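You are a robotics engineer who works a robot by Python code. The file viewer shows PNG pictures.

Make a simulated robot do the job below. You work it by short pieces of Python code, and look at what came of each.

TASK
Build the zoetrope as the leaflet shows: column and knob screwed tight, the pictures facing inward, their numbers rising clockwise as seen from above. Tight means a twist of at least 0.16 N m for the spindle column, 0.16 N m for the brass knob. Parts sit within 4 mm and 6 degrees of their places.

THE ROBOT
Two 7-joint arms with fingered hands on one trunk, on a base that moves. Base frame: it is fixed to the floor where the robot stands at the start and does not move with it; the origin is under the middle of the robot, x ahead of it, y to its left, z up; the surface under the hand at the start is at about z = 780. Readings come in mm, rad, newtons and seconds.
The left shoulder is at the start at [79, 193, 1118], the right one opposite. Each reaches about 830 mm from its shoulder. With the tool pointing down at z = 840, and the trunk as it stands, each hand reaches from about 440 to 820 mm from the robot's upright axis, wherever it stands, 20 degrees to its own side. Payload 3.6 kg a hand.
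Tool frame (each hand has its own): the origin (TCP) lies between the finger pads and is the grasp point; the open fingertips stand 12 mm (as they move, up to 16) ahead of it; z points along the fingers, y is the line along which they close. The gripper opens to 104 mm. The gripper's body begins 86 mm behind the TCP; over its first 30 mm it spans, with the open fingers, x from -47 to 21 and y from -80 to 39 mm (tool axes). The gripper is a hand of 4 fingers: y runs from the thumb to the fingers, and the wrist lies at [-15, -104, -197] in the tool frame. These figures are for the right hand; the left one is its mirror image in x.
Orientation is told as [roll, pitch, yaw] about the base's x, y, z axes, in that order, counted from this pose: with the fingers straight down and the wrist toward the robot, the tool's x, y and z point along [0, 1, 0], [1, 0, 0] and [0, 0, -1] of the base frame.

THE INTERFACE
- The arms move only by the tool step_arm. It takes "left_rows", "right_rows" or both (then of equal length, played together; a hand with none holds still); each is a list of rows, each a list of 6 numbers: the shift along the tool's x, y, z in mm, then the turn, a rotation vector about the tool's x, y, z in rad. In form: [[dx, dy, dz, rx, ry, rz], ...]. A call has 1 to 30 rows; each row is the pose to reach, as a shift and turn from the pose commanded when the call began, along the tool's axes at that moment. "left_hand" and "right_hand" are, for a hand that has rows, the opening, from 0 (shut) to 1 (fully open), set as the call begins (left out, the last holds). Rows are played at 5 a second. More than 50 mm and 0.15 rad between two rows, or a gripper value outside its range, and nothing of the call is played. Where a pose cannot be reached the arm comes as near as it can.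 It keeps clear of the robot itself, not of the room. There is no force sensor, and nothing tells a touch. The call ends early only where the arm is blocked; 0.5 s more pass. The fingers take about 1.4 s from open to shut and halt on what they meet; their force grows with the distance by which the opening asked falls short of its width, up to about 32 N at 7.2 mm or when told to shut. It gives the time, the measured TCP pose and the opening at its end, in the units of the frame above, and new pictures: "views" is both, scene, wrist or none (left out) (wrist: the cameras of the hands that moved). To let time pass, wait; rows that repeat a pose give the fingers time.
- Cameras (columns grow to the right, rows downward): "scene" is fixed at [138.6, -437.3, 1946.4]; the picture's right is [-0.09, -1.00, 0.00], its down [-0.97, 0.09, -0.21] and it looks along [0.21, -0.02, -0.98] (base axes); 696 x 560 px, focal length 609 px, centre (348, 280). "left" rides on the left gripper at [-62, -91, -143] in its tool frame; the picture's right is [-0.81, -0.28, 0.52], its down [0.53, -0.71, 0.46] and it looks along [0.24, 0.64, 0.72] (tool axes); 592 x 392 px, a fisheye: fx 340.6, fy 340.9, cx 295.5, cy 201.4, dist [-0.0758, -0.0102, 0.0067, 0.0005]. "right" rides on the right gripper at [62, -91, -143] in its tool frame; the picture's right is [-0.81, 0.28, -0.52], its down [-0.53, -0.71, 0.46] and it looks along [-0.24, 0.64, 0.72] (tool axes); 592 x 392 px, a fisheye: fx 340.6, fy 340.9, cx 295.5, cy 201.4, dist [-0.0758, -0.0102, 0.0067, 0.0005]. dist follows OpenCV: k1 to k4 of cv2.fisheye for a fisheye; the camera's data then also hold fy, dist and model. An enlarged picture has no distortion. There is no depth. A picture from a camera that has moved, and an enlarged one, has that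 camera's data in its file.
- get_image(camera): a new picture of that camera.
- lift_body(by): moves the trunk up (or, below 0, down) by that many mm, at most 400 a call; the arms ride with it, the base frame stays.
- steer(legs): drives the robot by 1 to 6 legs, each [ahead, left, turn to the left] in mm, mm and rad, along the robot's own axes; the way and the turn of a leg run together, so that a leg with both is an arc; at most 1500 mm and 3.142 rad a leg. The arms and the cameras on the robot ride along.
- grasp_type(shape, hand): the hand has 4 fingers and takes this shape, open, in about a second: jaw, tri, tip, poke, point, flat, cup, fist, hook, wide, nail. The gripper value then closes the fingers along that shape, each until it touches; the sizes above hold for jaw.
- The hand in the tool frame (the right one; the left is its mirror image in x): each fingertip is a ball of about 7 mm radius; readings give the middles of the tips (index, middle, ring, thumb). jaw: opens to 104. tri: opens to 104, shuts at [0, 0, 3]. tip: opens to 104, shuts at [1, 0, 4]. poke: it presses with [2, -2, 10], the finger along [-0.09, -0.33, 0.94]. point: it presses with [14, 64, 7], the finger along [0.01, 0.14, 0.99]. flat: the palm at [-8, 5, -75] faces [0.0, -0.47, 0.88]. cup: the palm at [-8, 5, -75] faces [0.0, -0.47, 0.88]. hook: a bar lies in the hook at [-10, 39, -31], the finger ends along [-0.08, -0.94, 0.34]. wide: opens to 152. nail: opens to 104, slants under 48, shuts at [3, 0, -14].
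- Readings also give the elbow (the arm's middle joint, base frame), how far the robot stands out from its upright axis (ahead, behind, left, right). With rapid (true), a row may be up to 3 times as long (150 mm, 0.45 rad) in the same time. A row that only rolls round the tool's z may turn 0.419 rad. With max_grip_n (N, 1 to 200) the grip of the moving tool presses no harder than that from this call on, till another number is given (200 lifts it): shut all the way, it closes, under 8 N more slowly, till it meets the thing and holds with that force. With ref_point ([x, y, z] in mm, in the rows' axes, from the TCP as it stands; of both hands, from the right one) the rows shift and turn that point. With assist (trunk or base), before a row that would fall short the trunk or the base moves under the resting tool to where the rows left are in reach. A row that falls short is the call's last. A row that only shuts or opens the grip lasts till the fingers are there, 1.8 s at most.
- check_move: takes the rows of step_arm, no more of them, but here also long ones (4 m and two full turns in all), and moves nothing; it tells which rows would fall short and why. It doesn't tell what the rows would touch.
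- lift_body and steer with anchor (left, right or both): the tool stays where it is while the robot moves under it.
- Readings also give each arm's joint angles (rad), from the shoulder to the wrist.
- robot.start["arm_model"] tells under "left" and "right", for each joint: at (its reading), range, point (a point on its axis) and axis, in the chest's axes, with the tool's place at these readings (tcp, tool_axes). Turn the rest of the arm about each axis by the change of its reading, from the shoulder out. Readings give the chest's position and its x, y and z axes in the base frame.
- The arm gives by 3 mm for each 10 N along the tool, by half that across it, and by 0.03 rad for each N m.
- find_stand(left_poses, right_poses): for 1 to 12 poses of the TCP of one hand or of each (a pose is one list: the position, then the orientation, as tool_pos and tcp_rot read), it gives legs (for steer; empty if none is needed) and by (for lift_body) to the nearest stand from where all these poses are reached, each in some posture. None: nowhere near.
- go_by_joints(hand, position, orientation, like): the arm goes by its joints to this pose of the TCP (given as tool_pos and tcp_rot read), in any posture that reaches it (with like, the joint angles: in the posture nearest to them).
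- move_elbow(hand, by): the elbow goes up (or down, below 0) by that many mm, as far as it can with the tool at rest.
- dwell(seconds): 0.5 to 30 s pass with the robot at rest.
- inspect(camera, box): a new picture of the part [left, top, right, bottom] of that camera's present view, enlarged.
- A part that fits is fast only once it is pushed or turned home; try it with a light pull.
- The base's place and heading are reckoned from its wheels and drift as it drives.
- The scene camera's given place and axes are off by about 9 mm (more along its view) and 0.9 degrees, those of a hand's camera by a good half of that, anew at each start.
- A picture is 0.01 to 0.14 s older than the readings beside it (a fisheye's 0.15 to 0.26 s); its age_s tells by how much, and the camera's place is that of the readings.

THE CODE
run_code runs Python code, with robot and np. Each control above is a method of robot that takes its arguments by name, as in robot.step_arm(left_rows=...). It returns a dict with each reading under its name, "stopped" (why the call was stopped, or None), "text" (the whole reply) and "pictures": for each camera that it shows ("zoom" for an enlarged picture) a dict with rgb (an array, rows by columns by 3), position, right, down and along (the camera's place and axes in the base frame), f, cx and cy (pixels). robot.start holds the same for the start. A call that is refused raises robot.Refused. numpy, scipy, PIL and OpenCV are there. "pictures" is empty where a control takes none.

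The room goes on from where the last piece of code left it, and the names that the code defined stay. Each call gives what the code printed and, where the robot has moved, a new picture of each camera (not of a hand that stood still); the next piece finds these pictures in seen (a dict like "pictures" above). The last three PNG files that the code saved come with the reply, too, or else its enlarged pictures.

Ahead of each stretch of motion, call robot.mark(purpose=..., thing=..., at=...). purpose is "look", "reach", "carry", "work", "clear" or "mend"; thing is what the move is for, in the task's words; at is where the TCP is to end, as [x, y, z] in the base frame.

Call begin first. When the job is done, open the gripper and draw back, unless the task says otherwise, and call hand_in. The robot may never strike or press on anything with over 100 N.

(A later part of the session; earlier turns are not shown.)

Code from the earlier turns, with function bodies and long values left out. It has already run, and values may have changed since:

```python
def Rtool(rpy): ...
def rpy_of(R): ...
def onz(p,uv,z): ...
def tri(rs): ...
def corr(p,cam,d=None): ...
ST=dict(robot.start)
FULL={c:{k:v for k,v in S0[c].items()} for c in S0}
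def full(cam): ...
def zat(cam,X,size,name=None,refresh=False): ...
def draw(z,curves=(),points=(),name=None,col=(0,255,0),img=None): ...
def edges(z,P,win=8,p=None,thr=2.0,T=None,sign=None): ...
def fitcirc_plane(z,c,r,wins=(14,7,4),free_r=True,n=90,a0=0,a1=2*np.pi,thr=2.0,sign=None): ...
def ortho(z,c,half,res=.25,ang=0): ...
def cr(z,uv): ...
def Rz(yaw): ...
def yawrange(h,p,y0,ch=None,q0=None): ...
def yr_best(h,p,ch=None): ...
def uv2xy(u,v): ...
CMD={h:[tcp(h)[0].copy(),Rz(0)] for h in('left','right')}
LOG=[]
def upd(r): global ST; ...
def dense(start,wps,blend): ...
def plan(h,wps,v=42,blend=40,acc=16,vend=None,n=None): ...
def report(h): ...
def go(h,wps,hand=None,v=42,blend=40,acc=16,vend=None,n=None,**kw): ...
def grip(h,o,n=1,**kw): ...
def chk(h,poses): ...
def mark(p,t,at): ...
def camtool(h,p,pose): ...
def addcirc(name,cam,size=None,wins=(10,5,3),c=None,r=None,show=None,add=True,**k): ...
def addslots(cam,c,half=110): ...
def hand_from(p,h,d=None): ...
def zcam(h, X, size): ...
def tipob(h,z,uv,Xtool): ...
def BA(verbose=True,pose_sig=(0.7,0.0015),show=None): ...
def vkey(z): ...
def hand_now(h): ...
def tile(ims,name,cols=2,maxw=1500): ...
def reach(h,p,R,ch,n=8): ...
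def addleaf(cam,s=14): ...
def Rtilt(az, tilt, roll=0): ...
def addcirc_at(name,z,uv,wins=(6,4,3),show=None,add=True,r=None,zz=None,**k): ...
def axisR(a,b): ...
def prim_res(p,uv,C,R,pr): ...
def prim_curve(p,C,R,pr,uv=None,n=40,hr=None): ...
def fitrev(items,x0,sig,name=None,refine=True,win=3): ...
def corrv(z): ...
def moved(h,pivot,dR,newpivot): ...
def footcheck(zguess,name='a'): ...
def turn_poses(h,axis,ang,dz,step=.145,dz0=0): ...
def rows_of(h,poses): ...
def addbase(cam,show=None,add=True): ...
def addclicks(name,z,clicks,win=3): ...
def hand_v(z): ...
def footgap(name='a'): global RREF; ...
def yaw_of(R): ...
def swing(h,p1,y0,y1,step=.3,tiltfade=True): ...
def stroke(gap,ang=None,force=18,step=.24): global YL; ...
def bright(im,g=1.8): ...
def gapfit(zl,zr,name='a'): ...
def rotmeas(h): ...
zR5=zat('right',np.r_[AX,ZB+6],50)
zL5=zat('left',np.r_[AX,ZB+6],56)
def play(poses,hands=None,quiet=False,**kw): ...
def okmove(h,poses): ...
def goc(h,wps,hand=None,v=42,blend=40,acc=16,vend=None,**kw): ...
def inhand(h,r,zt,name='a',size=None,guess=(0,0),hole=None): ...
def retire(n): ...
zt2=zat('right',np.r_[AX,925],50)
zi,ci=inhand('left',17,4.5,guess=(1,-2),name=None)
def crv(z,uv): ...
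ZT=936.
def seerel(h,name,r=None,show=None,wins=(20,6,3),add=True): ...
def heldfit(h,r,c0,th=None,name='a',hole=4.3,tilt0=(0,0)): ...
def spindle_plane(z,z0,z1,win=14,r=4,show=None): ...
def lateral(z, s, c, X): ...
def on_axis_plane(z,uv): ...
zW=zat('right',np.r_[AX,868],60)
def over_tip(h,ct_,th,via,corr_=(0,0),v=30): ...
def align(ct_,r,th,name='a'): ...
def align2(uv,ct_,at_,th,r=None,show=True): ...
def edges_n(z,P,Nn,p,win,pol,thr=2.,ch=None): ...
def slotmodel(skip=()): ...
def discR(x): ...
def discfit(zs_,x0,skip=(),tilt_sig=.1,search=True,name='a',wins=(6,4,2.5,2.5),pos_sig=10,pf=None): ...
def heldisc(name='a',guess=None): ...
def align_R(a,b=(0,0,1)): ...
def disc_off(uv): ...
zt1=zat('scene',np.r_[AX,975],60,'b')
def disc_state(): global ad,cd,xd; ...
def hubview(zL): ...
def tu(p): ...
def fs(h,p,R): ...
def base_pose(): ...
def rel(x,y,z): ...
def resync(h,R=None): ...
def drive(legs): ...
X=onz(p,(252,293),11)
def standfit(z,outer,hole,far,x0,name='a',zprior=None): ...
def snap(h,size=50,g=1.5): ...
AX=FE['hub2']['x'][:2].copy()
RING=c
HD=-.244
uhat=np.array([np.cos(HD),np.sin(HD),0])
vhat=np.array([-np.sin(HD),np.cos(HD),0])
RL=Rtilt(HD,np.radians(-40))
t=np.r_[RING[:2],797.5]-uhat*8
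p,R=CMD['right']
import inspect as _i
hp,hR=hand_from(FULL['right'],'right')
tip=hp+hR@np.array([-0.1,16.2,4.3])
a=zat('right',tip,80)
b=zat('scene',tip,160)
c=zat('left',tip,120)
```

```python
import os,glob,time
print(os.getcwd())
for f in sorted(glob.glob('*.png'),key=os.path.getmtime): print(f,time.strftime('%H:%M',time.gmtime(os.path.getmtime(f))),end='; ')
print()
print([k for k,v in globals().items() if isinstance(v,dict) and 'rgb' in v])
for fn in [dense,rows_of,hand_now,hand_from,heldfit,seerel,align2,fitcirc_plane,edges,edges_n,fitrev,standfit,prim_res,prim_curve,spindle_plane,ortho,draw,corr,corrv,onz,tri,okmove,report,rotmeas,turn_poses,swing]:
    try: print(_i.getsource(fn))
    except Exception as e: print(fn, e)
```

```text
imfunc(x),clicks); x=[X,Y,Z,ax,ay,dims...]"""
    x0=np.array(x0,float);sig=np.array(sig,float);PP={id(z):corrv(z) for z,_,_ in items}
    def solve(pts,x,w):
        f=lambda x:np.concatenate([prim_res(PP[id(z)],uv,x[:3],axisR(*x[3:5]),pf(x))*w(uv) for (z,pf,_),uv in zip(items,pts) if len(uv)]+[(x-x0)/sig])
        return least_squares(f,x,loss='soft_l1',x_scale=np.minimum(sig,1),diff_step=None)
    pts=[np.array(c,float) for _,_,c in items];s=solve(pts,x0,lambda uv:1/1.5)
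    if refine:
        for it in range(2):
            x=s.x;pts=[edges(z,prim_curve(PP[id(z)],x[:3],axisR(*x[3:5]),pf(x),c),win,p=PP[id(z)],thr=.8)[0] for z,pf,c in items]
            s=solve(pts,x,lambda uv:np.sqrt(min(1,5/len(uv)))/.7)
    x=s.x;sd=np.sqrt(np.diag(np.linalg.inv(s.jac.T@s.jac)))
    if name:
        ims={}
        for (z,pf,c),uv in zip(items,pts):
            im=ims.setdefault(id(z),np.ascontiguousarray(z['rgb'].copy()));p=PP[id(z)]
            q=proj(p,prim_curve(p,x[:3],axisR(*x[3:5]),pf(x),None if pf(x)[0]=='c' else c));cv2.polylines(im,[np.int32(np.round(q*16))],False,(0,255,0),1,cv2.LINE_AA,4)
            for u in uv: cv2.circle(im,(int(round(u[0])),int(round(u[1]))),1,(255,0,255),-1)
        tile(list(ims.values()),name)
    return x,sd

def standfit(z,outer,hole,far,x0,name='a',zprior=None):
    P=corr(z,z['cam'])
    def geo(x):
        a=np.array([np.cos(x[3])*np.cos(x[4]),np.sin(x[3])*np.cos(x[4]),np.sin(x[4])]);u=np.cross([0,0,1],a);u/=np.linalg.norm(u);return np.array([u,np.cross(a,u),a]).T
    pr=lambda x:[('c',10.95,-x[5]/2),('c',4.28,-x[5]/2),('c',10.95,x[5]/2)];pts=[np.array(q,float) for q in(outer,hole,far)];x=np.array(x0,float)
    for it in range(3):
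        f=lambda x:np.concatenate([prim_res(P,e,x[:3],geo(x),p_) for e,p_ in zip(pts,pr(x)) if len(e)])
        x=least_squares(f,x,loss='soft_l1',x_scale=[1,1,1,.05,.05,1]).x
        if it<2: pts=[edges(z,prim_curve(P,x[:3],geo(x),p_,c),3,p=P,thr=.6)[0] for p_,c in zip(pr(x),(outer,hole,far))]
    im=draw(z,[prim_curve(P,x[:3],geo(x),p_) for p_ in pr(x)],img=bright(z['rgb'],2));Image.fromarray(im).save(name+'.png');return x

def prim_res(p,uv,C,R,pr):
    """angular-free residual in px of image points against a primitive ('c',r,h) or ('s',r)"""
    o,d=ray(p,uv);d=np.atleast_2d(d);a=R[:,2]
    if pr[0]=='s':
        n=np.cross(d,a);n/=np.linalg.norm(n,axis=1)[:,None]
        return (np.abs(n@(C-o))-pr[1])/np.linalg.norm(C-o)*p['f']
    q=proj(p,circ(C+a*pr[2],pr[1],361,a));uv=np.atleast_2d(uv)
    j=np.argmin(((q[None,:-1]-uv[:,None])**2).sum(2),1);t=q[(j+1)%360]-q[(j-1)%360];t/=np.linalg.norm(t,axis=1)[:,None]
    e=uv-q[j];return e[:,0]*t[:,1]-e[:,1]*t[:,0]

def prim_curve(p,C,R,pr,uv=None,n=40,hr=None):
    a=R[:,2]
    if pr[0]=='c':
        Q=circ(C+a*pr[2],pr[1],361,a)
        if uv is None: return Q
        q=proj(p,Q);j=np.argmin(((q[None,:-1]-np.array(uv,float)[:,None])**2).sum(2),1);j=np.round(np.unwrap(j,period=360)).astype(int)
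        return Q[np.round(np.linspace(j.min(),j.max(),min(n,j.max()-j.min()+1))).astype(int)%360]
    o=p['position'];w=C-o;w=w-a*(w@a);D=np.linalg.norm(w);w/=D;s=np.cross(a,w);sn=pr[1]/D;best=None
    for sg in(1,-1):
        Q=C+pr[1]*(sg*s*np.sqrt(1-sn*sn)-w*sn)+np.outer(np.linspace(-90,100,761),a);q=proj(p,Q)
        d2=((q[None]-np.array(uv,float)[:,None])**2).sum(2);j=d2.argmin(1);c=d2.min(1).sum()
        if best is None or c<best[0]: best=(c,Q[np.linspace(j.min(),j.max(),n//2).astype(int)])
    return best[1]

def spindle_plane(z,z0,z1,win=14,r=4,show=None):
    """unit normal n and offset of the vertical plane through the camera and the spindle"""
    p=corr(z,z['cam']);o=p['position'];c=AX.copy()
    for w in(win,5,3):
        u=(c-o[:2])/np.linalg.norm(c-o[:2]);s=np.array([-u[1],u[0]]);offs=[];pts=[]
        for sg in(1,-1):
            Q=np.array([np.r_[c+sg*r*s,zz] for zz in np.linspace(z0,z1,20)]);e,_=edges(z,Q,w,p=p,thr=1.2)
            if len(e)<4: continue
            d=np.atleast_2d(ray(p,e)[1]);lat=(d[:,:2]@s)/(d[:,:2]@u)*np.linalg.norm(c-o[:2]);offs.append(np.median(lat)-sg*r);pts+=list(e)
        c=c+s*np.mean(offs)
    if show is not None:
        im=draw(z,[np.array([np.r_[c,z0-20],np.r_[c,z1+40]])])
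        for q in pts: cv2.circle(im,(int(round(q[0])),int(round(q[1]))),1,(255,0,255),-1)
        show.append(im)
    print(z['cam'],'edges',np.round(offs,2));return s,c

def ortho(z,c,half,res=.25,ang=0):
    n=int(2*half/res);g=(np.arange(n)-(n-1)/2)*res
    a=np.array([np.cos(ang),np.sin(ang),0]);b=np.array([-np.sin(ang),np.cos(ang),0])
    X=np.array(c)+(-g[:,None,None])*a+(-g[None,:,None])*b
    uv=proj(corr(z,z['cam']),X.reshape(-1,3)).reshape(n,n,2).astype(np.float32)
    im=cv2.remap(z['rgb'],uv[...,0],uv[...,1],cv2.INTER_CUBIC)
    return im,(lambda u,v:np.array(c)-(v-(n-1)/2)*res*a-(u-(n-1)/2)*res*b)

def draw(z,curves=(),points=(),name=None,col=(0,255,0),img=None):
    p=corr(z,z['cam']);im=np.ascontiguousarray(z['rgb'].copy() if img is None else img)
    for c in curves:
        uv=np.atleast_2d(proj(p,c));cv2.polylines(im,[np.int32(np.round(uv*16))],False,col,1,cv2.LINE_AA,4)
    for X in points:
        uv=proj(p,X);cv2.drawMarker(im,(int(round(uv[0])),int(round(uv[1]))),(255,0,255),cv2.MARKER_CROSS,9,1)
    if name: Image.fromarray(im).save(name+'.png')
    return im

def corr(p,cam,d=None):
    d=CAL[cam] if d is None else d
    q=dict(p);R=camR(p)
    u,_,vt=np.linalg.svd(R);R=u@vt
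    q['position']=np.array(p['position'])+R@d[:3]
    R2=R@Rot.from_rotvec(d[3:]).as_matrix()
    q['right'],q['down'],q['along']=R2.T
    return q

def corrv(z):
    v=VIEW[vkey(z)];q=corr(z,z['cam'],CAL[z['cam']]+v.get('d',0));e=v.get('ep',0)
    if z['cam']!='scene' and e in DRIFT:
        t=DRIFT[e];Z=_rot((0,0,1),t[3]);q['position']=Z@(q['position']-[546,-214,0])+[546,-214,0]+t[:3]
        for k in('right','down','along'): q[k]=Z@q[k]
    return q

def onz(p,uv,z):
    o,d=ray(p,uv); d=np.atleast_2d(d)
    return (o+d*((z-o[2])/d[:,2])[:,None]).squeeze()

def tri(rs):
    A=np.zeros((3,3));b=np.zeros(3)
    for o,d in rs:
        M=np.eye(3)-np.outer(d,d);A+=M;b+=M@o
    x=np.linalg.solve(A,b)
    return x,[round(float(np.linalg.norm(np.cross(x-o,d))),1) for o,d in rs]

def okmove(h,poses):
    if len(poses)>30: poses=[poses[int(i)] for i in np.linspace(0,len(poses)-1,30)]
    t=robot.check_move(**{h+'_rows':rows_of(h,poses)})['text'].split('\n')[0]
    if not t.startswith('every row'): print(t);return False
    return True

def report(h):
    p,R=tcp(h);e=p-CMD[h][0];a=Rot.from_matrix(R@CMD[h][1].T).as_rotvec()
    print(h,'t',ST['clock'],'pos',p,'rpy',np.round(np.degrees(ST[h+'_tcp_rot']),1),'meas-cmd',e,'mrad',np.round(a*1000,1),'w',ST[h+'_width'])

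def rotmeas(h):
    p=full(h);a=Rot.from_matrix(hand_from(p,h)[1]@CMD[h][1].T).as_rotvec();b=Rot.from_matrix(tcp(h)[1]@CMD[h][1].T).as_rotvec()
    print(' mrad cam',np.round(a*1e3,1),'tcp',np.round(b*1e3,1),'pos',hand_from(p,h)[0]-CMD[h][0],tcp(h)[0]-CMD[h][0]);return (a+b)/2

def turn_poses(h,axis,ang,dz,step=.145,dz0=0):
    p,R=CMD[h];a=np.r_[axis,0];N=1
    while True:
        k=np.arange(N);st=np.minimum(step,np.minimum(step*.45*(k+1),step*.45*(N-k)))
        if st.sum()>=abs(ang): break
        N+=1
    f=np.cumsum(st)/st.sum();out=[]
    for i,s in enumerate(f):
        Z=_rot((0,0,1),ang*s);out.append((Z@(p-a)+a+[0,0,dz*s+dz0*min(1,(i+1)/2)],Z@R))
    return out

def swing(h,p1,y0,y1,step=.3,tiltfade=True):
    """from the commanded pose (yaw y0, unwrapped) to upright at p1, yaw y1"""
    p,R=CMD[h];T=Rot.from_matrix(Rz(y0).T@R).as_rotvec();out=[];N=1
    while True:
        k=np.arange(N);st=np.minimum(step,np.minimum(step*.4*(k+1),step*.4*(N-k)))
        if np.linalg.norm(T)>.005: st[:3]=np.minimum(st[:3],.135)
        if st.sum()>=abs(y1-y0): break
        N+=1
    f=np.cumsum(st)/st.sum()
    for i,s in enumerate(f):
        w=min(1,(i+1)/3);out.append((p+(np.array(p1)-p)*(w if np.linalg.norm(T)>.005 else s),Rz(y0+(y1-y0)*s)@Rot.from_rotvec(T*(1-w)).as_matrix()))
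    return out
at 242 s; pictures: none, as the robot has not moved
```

```python
for f in sorted(glob.glob('*.png'),key=os.path.getmtime): print(f,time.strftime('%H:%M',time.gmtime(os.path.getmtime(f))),end='; ')
print()
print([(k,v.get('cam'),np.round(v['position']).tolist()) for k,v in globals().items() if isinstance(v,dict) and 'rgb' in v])
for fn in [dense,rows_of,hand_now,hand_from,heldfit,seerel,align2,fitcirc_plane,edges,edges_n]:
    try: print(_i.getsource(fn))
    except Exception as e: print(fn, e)
```

```text
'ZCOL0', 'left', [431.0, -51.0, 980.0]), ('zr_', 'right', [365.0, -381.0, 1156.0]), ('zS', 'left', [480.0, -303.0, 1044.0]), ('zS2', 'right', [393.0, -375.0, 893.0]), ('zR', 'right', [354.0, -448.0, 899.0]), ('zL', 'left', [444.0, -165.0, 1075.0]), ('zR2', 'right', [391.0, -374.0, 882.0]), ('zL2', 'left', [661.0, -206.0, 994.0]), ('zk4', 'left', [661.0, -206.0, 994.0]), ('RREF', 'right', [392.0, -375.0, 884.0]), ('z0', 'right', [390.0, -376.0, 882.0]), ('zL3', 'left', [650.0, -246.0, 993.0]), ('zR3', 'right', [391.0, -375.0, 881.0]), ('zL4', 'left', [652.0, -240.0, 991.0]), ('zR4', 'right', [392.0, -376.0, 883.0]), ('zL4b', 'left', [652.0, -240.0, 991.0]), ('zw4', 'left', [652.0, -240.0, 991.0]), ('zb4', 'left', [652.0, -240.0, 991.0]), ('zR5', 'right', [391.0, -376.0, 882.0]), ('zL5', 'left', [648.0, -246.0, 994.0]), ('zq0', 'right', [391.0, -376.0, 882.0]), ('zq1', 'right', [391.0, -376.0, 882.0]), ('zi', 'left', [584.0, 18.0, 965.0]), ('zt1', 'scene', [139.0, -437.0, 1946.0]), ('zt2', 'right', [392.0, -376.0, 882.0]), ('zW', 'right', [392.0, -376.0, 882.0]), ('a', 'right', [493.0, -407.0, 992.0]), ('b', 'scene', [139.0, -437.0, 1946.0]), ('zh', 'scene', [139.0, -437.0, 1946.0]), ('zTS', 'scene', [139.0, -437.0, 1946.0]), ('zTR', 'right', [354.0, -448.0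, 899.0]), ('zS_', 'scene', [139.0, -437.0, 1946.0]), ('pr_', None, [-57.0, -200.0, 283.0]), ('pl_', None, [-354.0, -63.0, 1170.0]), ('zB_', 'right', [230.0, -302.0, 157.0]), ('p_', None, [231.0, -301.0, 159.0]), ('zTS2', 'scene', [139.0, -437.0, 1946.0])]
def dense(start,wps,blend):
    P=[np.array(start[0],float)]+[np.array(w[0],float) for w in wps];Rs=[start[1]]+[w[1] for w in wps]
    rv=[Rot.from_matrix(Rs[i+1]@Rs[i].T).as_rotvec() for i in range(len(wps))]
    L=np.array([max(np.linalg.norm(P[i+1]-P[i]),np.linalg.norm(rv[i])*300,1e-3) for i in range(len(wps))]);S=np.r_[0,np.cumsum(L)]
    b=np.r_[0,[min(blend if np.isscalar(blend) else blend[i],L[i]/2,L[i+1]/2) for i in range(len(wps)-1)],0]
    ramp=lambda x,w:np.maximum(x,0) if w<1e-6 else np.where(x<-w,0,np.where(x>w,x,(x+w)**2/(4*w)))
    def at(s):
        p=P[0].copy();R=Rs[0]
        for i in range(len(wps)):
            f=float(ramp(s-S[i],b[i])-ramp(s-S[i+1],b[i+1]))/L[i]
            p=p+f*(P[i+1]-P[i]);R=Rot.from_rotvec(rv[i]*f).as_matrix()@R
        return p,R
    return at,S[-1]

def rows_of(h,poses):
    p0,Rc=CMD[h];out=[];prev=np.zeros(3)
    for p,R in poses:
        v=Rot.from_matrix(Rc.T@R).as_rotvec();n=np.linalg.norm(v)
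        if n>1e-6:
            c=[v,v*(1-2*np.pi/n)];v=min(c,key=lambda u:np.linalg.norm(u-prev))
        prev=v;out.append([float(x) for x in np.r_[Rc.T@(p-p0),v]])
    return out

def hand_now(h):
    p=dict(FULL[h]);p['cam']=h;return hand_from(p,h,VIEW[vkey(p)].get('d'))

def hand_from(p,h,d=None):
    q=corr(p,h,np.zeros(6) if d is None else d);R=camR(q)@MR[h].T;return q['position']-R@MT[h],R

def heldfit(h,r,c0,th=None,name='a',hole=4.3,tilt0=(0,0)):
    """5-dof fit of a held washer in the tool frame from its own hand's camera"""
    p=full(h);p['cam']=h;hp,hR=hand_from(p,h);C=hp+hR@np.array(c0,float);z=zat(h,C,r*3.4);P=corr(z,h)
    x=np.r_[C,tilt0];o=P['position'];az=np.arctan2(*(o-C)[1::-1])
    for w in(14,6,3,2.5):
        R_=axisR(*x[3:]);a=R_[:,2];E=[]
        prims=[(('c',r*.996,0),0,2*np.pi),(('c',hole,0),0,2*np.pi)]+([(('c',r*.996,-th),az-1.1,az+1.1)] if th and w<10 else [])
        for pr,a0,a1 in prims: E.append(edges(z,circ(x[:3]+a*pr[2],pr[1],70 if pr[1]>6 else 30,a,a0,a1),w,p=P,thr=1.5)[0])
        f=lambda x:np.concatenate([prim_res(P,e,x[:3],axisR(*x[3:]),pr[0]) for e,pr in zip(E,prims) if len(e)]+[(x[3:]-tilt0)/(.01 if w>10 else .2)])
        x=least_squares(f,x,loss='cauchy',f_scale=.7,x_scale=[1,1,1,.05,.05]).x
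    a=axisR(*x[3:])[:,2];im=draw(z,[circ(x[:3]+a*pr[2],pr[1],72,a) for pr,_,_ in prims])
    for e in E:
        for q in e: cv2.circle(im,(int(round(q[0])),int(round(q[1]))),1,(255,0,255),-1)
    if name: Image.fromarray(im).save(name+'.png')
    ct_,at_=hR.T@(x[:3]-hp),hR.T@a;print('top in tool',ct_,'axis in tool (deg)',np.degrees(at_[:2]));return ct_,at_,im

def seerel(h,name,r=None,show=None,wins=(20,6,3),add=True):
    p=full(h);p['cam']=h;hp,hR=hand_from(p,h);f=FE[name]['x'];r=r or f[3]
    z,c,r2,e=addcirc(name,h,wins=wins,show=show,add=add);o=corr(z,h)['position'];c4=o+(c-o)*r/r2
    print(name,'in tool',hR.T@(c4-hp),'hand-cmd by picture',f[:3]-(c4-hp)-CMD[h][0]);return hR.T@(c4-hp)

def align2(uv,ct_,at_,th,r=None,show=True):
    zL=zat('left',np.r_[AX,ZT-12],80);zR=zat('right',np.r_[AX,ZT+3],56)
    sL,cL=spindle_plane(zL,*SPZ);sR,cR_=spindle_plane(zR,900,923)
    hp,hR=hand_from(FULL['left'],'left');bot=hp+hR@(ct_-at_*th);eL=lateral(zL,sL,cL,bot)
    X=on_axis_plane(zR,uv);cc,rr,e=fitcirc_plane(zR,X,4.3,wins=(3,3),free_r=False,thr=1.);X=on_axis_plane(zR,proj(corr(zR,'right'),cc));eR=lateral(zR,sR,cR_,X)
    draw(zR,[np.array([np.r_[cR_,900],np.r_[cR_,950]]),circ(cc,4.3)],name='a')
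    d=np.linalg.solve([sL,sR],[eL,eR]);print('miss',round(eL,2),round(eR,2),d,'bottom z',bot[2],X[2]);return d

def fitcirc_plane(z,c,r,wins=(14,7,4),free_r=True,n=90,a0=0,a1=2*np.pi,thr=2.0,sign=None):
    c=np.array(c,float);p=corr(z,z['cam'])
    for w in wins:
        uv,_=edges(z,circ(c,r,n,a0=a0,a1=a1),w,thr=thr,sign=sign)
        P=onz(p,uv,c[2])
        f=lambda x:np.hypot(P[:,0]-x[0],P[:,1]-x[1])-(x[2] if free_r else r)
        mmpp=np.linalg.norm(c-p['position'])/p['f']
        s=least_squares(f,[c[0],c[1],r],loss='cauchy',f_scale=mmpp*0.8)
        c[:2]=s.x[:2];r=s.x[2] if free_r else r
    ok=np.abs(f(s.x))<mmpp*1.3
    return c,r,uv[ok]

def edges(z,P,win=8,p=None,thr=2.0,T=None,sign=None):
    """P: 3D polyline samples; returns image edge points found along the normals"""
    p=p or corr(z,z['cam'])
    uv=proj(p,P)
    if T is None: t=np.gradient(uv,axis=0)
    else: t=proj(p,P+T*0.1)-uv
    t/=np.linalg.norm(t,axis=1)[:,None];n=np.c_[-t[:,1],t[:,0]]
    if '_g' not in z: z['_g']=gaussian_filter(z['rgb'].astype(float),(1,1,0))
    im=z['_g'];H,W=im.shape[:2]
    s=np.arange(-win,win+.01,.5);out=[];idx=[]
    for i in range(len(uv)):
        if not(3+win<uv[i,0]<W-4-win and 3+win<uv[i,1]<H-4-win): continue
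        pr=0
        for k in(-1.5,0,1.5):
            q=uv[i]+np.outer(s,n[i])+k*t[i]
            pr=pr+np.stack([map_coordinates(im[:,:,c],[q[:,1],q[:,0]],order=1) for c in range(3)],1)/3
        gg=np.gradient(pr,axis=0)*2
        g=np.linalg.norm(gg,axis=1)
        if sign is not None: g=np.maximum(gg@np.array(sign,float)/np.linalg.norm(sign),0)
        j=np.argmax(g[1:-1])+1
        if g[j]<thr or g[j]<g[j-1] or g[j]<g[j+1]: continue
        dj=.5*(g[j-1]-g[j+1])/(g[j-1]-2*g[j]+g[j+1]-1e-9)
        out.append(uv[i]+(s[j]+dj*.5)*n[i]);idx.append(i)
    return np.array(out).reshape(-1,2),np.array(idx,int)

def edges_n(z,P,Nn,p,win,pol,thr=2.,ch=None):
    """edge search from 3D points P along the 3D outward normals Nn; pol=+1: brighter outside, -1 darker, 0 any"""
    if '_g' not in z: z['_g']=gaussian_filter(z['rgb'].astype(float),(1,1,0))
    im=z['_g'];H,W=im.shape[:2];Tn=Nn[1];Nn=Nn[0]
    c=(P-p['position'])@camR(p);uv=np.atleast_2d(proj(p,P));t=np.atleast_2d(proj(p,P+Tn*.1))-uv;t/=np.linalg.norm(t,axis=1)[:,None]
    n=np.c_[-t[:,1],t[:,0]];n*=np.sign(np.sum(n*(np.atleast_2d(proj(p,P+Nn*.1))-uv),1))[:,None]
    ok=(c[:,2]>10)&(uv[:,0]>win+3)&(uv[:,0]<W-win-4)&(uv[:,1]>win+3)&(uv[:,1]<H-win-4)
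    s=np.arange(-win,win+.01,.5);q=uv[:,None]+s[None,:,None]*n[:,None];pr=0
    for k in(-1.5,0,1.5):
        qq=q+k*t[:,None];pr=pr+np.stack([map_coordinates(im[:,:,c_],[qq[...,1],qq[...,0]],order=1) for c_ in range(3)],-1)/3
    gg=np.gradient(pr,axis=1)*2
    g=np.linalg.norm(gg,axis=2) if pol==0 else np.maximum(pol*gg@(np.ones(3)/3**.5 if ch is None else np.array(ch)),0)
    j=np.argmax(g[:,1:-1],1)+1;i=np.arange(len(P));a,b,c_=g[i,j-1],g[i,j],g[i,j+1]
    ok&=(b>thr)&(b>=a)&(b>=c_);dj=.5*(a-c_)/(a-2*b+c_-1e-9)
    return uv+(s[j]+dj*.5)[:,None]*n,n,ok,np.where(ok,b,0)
at 242 s; pictures: none, as the robot has not moved
```

```python
tile([bright(v['rgb'],1.5) for v in (zi,zt1,zt2,zW,zR5,zL5)],'t',3)
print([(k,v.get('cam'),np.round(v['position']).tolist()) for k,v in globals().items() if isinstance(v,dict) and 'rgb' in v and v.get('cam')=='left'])
print([f for f in sorted(glob.glob('*.png'),key=os.path.getmtime)])
for i,l in enumerate(LOG):
    if i>len(LOG)-45: print(i,l[0],np.round(l[1],1),np.round(np.degrees(rpy_of(l[2])),0))
```

```text
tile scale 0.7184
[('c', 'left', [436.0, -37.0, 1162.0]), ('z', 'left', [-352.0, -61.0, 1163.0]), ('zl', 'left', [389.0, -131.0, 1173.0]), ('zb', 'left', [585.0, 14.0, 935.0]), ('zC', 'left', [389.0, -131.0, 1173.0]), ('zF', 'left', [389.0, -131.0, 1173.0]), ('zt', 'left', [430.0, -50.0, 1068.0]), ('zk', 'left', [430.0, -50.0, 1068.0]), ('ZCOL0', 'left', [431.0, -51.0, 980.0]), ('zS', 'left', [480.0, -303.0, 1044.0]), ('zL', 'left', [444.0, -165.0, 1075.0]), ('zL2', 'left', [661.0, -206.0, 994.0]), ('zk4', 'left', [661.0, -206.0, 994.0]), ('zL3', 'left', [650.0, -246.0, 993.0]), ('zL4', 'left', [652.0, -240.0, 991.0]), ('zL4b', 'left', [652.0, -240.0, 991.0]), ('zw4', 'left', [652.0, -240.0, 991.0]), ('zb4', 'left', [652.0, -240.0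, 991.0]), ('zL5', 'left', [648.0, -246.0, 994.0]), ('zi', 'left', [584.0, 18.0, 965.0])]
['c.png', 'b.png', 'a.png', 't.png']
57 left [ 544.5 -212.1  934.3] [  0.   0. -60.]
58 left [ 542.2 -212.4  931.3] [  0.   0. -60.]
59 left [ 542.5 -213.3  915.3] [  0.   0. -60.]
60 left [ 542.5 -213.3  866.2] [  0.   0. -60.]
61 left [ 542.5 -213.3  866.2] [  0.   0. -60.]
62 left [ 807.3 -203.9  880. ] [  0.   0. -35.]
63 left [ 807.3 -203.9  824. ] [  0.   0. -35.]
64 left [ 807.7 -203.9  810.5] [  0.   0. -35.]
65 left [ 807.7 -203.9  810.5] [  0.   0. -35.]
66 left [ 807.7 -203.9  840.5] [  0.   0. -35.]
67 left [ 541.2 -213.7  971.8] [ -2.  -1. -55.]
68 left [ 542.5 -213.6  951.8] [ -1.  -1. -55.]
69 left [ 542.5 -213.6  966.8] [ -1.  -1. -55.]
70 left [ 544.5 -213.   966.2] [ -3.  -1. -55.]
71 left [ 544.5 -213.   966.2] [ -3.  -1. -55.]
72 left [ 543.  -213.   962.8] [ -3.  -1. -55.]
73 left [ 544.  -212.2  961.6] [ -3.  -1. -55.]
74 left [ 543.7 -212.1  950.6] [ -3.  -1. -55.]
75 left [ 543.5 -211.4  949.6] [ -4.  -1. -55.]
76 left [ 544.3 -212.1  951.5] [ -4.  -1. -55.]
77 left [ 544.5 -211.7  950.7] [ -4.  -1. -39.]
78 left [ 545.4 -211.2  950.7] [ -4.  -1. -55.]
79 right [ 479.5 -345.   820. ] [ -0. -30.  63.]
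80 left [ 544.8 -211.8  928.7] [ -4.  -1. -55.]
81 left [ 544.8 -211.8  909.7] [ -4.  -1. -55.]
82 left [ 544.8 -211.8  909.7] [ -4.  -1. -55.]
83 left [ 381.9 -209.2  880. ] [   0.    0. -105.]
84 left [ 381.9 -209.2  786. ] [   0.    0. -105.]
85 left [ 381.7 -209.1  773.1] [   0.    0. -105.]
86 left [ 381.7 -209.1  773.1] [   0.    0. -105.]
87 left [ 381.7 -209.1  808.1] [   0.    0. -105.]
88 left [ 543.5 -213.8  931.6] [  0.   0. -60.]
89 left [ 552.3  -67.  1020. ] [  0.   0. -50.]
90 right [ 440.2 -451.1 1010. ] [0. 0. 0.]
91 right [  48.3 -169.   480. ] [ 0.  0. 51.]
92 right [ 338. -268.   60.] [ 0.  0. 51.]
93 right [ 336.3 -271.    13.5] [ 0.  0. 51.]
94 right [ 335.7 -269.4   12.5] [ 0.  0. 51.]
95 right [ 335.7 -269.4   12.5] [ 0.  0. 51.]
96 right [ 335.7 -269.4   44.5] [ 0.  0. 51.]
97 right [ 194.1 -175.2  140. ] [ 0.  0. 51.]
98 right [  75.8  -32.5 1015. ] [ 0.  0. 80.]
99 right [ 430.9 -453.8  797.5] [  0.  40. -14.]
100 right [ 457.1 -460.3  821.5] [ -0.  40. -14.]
at 242 s; pictures: t.png
```

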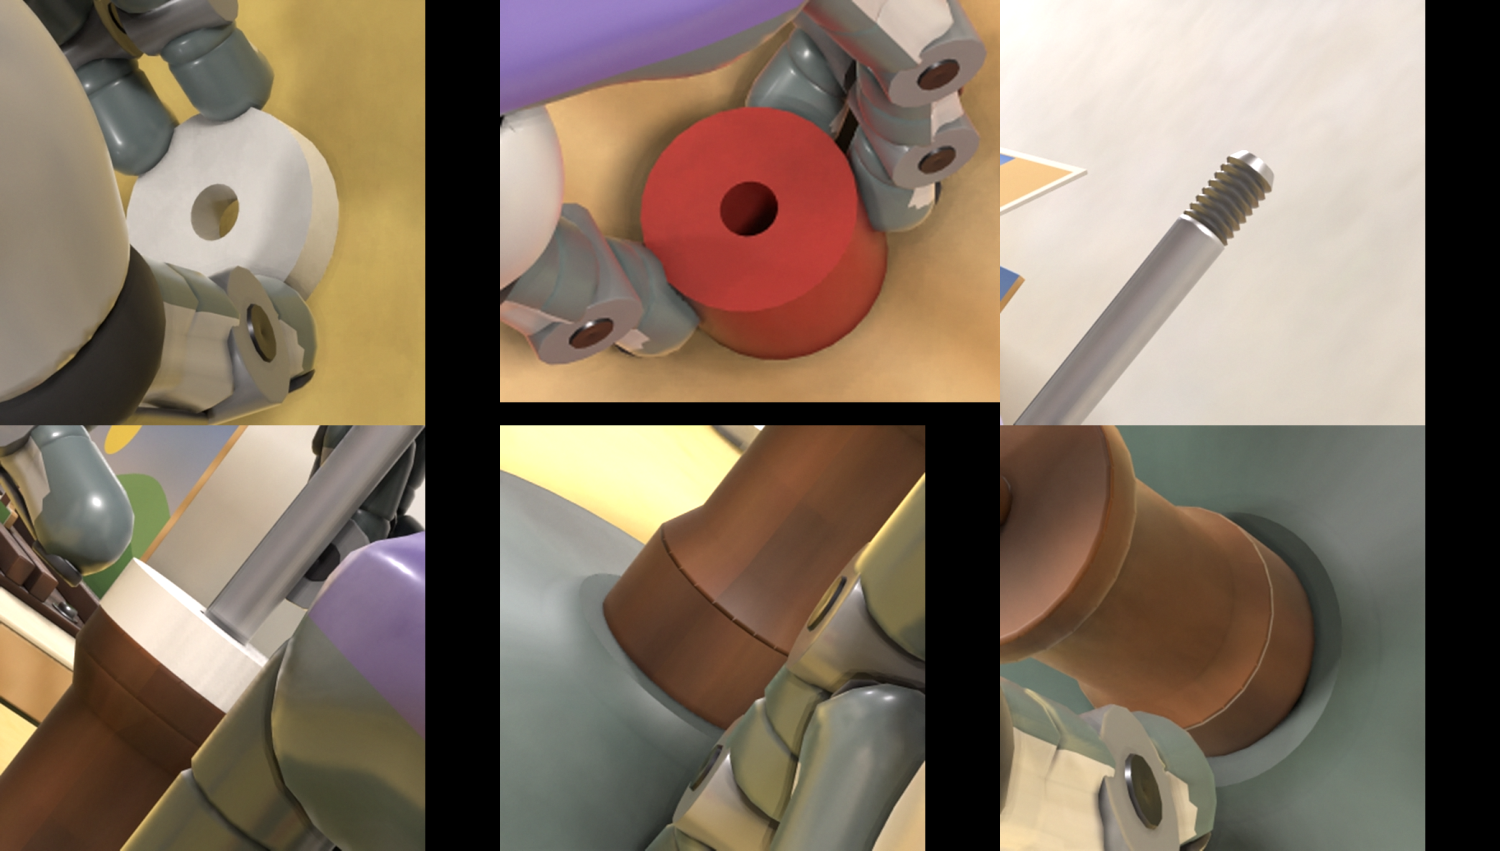

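```python
p0,R0=CMD['right'];bt=np.array([0,32,8.5])
ball=p0+R0@bt+[0,0,1.5];print(ball)
ball[2]=790.5
ps=[]
pA=ball-R0@bt
ps=[(p0+(pA-p0)*s,R0) for s in(.3,.7,1)]
for t in(-36,-29,-21,-13,-6,-2,0):
    R=Rtilt(HD,np.radians(t));ps.append((ball+[0,0,(t+40)/40*1.0]-R@bt,R))
print(ps[2][0],ps[-1][0],okmove('right',ps))
mark('mend','blue spacer',ps[-1][0])
play({'right':ps},{'right':.48})
print(ST['right_fingertips'])
for c in ['right','scene','left']: full(c)
X=np.array([458,-461,785.])
a=zat('right',X,110);b=zat('scene',X,160);c=zat('left',X,120)
tile([bright(FULL['right']['rgb'],1.3),bright(a['rgb'],1.5),b['rgb'],bright(c['rgb'],1.3)],'t',2)
```

```text
[ 475.63 -464.92  795.92]
[ 457.14 -460.32  817.58] [ 458.8  -455.99  818.58] True
Traceback (most recent call last):
  File "code125", line 11, in <module>
    play({'right':ps},{'right':.48})
    ~~~~^^^^^^^^^^^^^^^^^^^^^^^^^^^^
  File "code53", line 8, in play
    r=upd(robot.step_arm(**a,**kw))
          ~~~~~~~~~~~~~~^^^^^^^^^^
Refused: row 4 steps farther than a row can; nothing moved
at 242 s; pictures: scene
```

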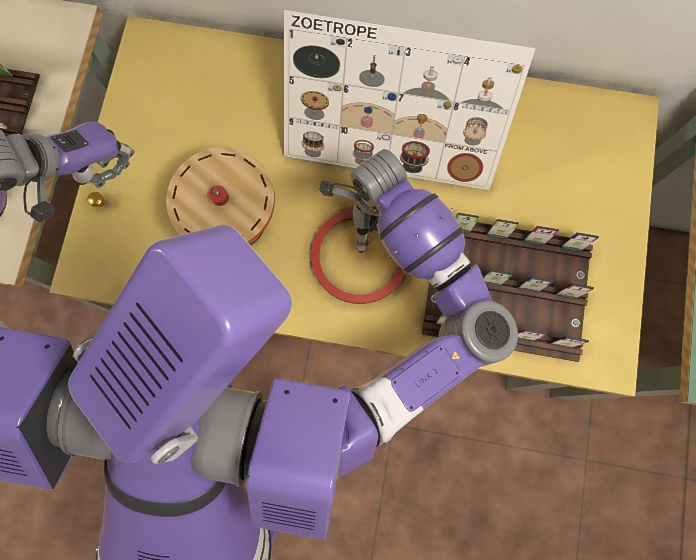

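```python
print(HD,np.degrees(rpy_of(Rtilt(HD,np.radians(-40)))),np.degrees(rpy_of(R0)),np.degrees(rpy_of(Rtilt(HD,0)))); print(t, AX,RING,ZT,uhat,vhat)
print(Rtilt(HD,np.radians(-36)),R0)
```

```text
-0.244 [ -0.    40.   -13.98] [0. 0. 0.] [  0.     0.   -13.98]
0 [ 537.21 -207.29] [ 438.71 -455.73  794.  ] 936.0 [ 0.97 -0.24  0.  ] [0.24 0.97 0.  ]
[[ 0.42  0.17 -0.89]
 [ 0.89 -0.23  0.38]
 [-0.14 -0.96 -0.25]] [[ 0.24  0.74 -0.62]
 [ 0.97 -0.19  0.16]
 [-0.   -0.64 -0.77]]
at 242 s; pictures: none, as the robot has not moved
```

```python
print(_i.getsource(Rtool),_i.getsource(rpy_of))
R0=np.array([[0,1,0],[1,0,0],[0,0,-1.]])
assert np.allclose(Rtilt(HD,np.radians(-40)),CMD['right'][1],atol=.01)
def _setdown():
    p0,Ra=CMD['right'];bt=np.array([0,32,8.5])
    ball=p0+Ra@bt;ball[2]=790.5
    pA=ball-Ra@bt
    ps=[(p0+(pA-p0)*s,Ra) for s in(.3,.7,1)]
    for t in(-36,-29,-21,-13,-6,-2,0):
        R=Rtilt(HD,np.radians(t));ps.append((ball+[0,0,(t+40)/40*1.0]-R@bt,R))
    print(ps[2][0],ps[-1][0]);assert okmove('right',ps) and abs(ps[-1][0][2]-800)<2
    mark('mend','blue spacer',ps[-1][0])
    play({'right':ps},{'right':.48})
_setdown()
print(ST['right_fingertips'])
def quad(X,s=110,name='t',h='right'):
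    for c in ['right','scene','left']: full(c)
    o='left' if h=='right' else 'right'
    a=zat(h,X,s);b=zat('scene',X,max(s,160));ims=[bright(FULL[h]['rgb'],1.2),bright(a['rgb'],1.4),b['rgb']];c=None
    try: c=zat(o,X,s);ims.append(bright(c['rgb'],1.3))
    except Exception as e: print(e)
    tile(ims,name,2);return a,b,c
za_,zb_,zc_=quad(np.array([458,-461,785.]))
```

```text
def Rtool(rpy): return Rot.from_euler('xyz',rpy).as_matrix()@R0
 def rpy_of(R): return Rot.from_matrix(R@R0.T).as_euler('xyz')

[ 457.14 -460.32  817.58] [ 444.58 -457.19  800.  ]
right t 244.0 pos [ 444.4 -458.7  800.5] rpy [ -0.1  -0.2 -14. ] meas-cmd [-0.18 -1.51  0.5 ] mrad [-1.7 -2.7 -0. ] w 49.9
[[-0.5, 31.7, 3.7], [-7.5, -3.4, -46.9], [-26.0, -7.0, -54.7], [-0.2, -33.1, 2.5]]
at 244 s; pictures: scene, right, t.png
```

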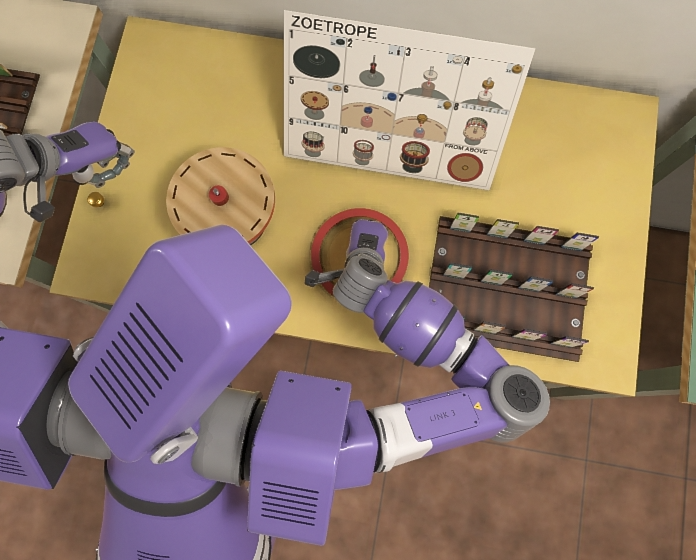

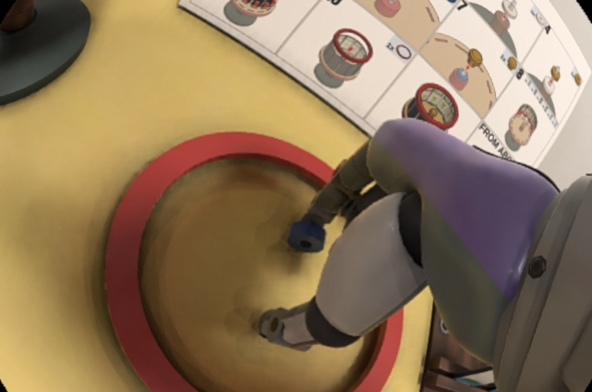

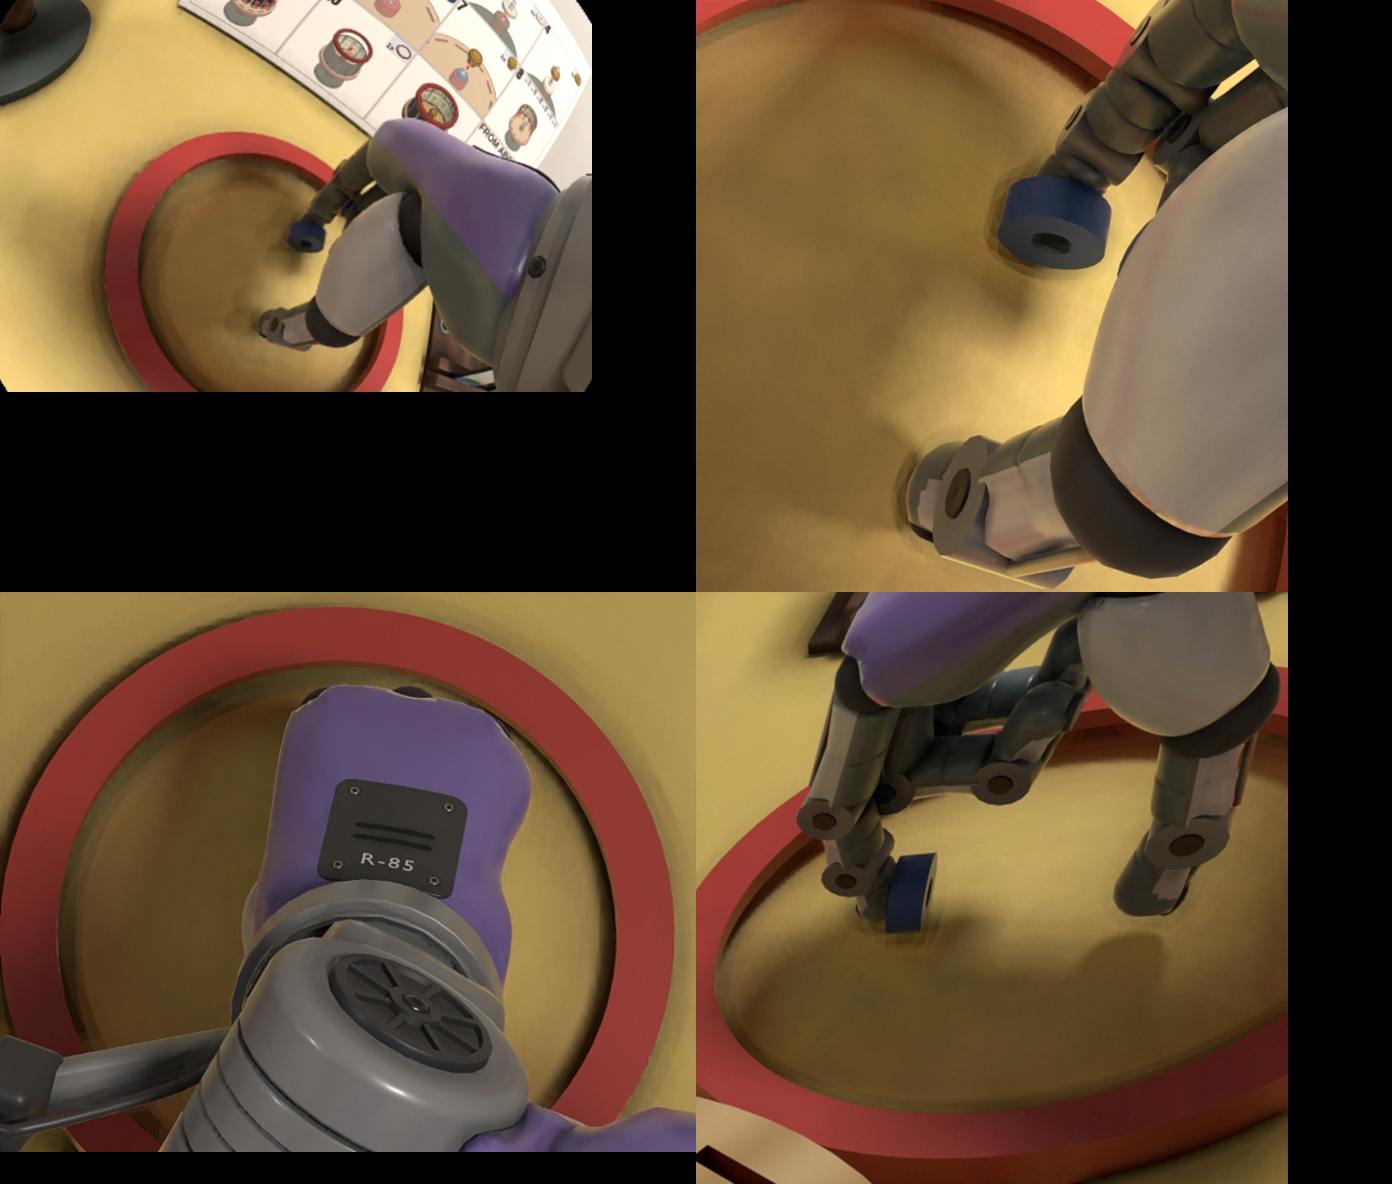

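```python
print(tri([cr(za_,(354,242)),cr(zc_,(235,292))]))
Xs=tri([cr(za_,(354,242)),cr(zc_,(235,292))])[0]
hp,hR=hand_from(FULL['right'],'right');print('in tool',hR.T@(Xs-hp),hp)
a=zat('right',Xs,45);c=zat('left',Xs+[5,0,0],50);tile([bright(a['rgb'],2),bright(c['rgb'],2)],'t')
```

```text
(array([ 461.88, -465.2 ,  798.65]), [0.6, 0.6])
in tool [-2.78 20.19  3.57] [ 442.96 -457.61  802.19]
at 244 s; pictures: t.png
```

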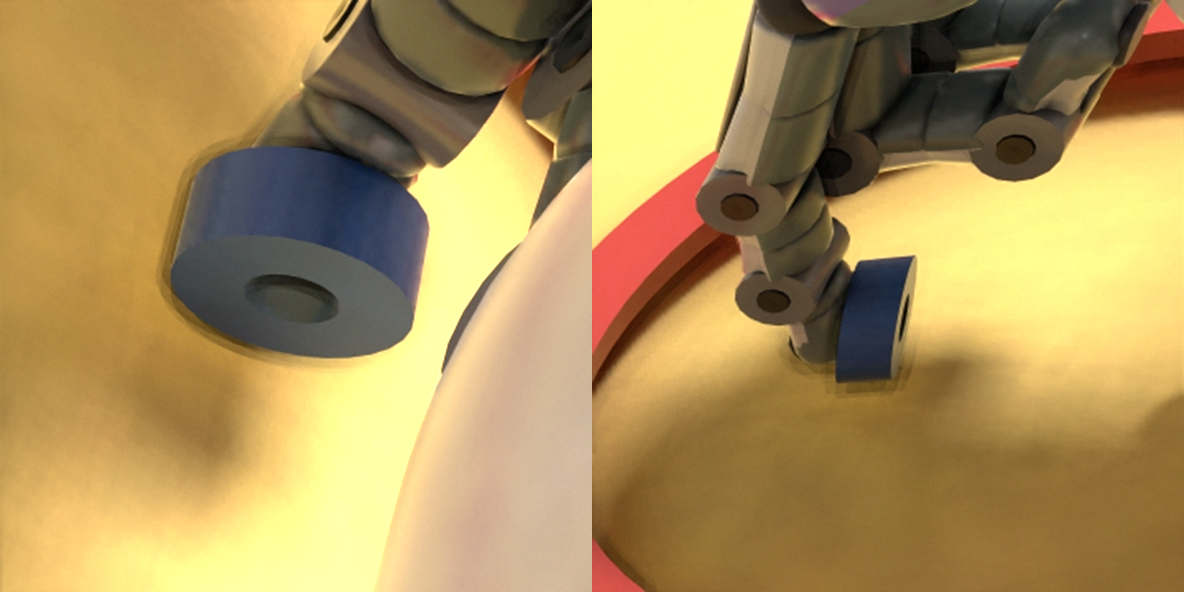

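```python
p_,R_=CMD['right'];y_=R_[:,1]
ps=[(p_+[0,0,-4],R_),(p_+[0,0,-8],R_),(p_+[0,0,-10],R_),(p_+[0,0,-10]+y_*2,R_),(p_+[0,0,-10]+y_*6,R_),(p_+[0,0,-10]+y_*10,R_),(p_+[0,0,-10]+y_*13,R_)]
mark('mend','blue spacer',ps[-1][0])
play({'right':ps})
print(ST['right_fingertips'])
za_,zb_,zc_=quad(np.array([470,-467,791.]),70)
```

```text
right t 245.8 pos [ 457.2 -460.5  791.9] rpy [  0.   -0.3 -14. ] meas-cmd [ 0.01 -0.17  1.9 ] mrad [-1.2 -4.9  0. ] w 49.8
[[0.3, 31.0, 2.0], [-7.5, -3.4, -46.9], [-26.0, -7.0, -54.7], [0.4, -32.1, 2.3]]
at 246 s; pictures: scene, right, t.png
```

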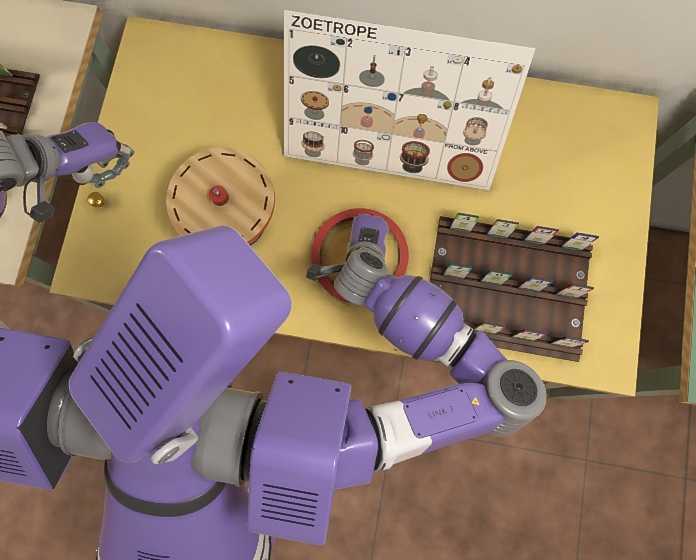

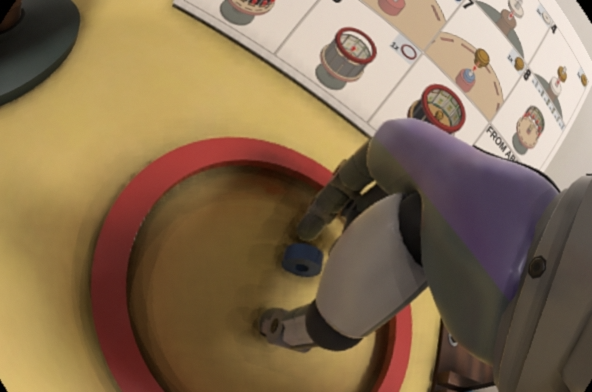

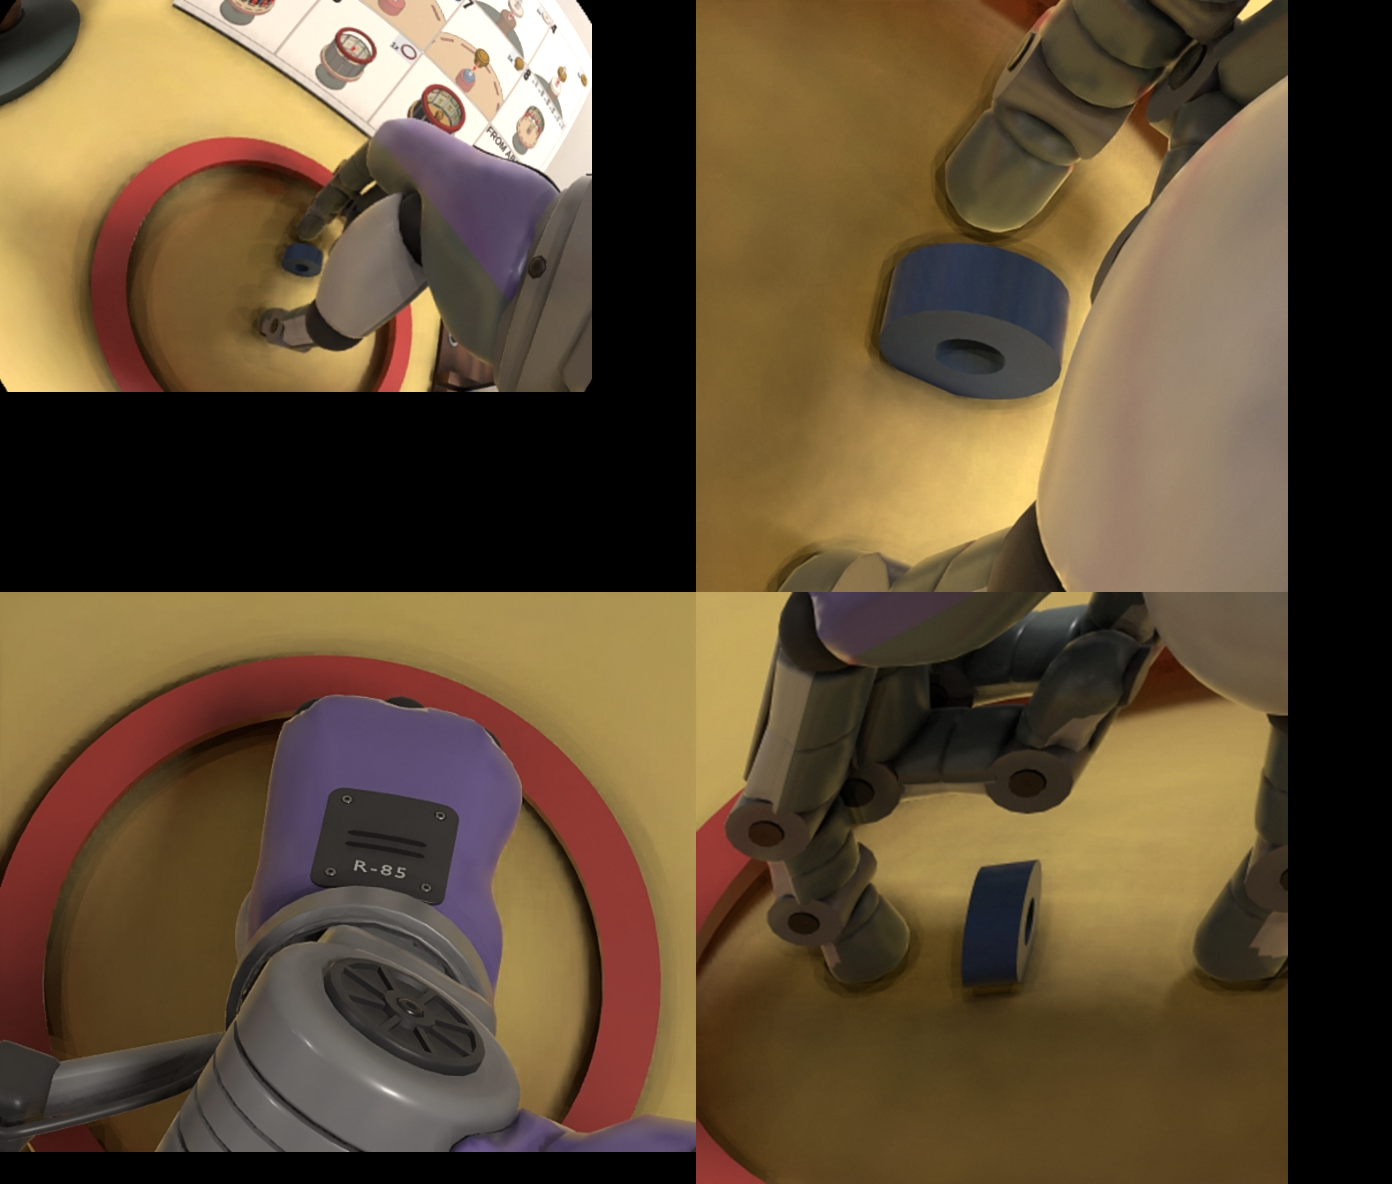

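```python
p_,R_=CMD['right'];y_=R_[:,1]
# index ball centre now about z 789; push at 799..802
ps=[(p_+[0,0,dz]+y_*dy,R_) for dy,dz in[(-1,5),(-4,10),(-8,11),(-12,11.5),(-16,12.5),(-20,14),(-22,17),(-20,22),(-14,26),(-8,27)]]
mark('mend','blue spacer',ps[-1][0])
play({'right':ps})
za_,zb_,zc_=quad(np.array([453,-461,786.]),90)
```

```text
right t 248.2 pos [ 450.5 -458.5  815.7] rpy [  0.    0.1 -14. ] meas-cmd [ 1.07 -0.1  -1.3 ] mrad [ 0.5  1.9 -1. ] w 49.9
at 248 s; pictures: scene, right, t.png
```

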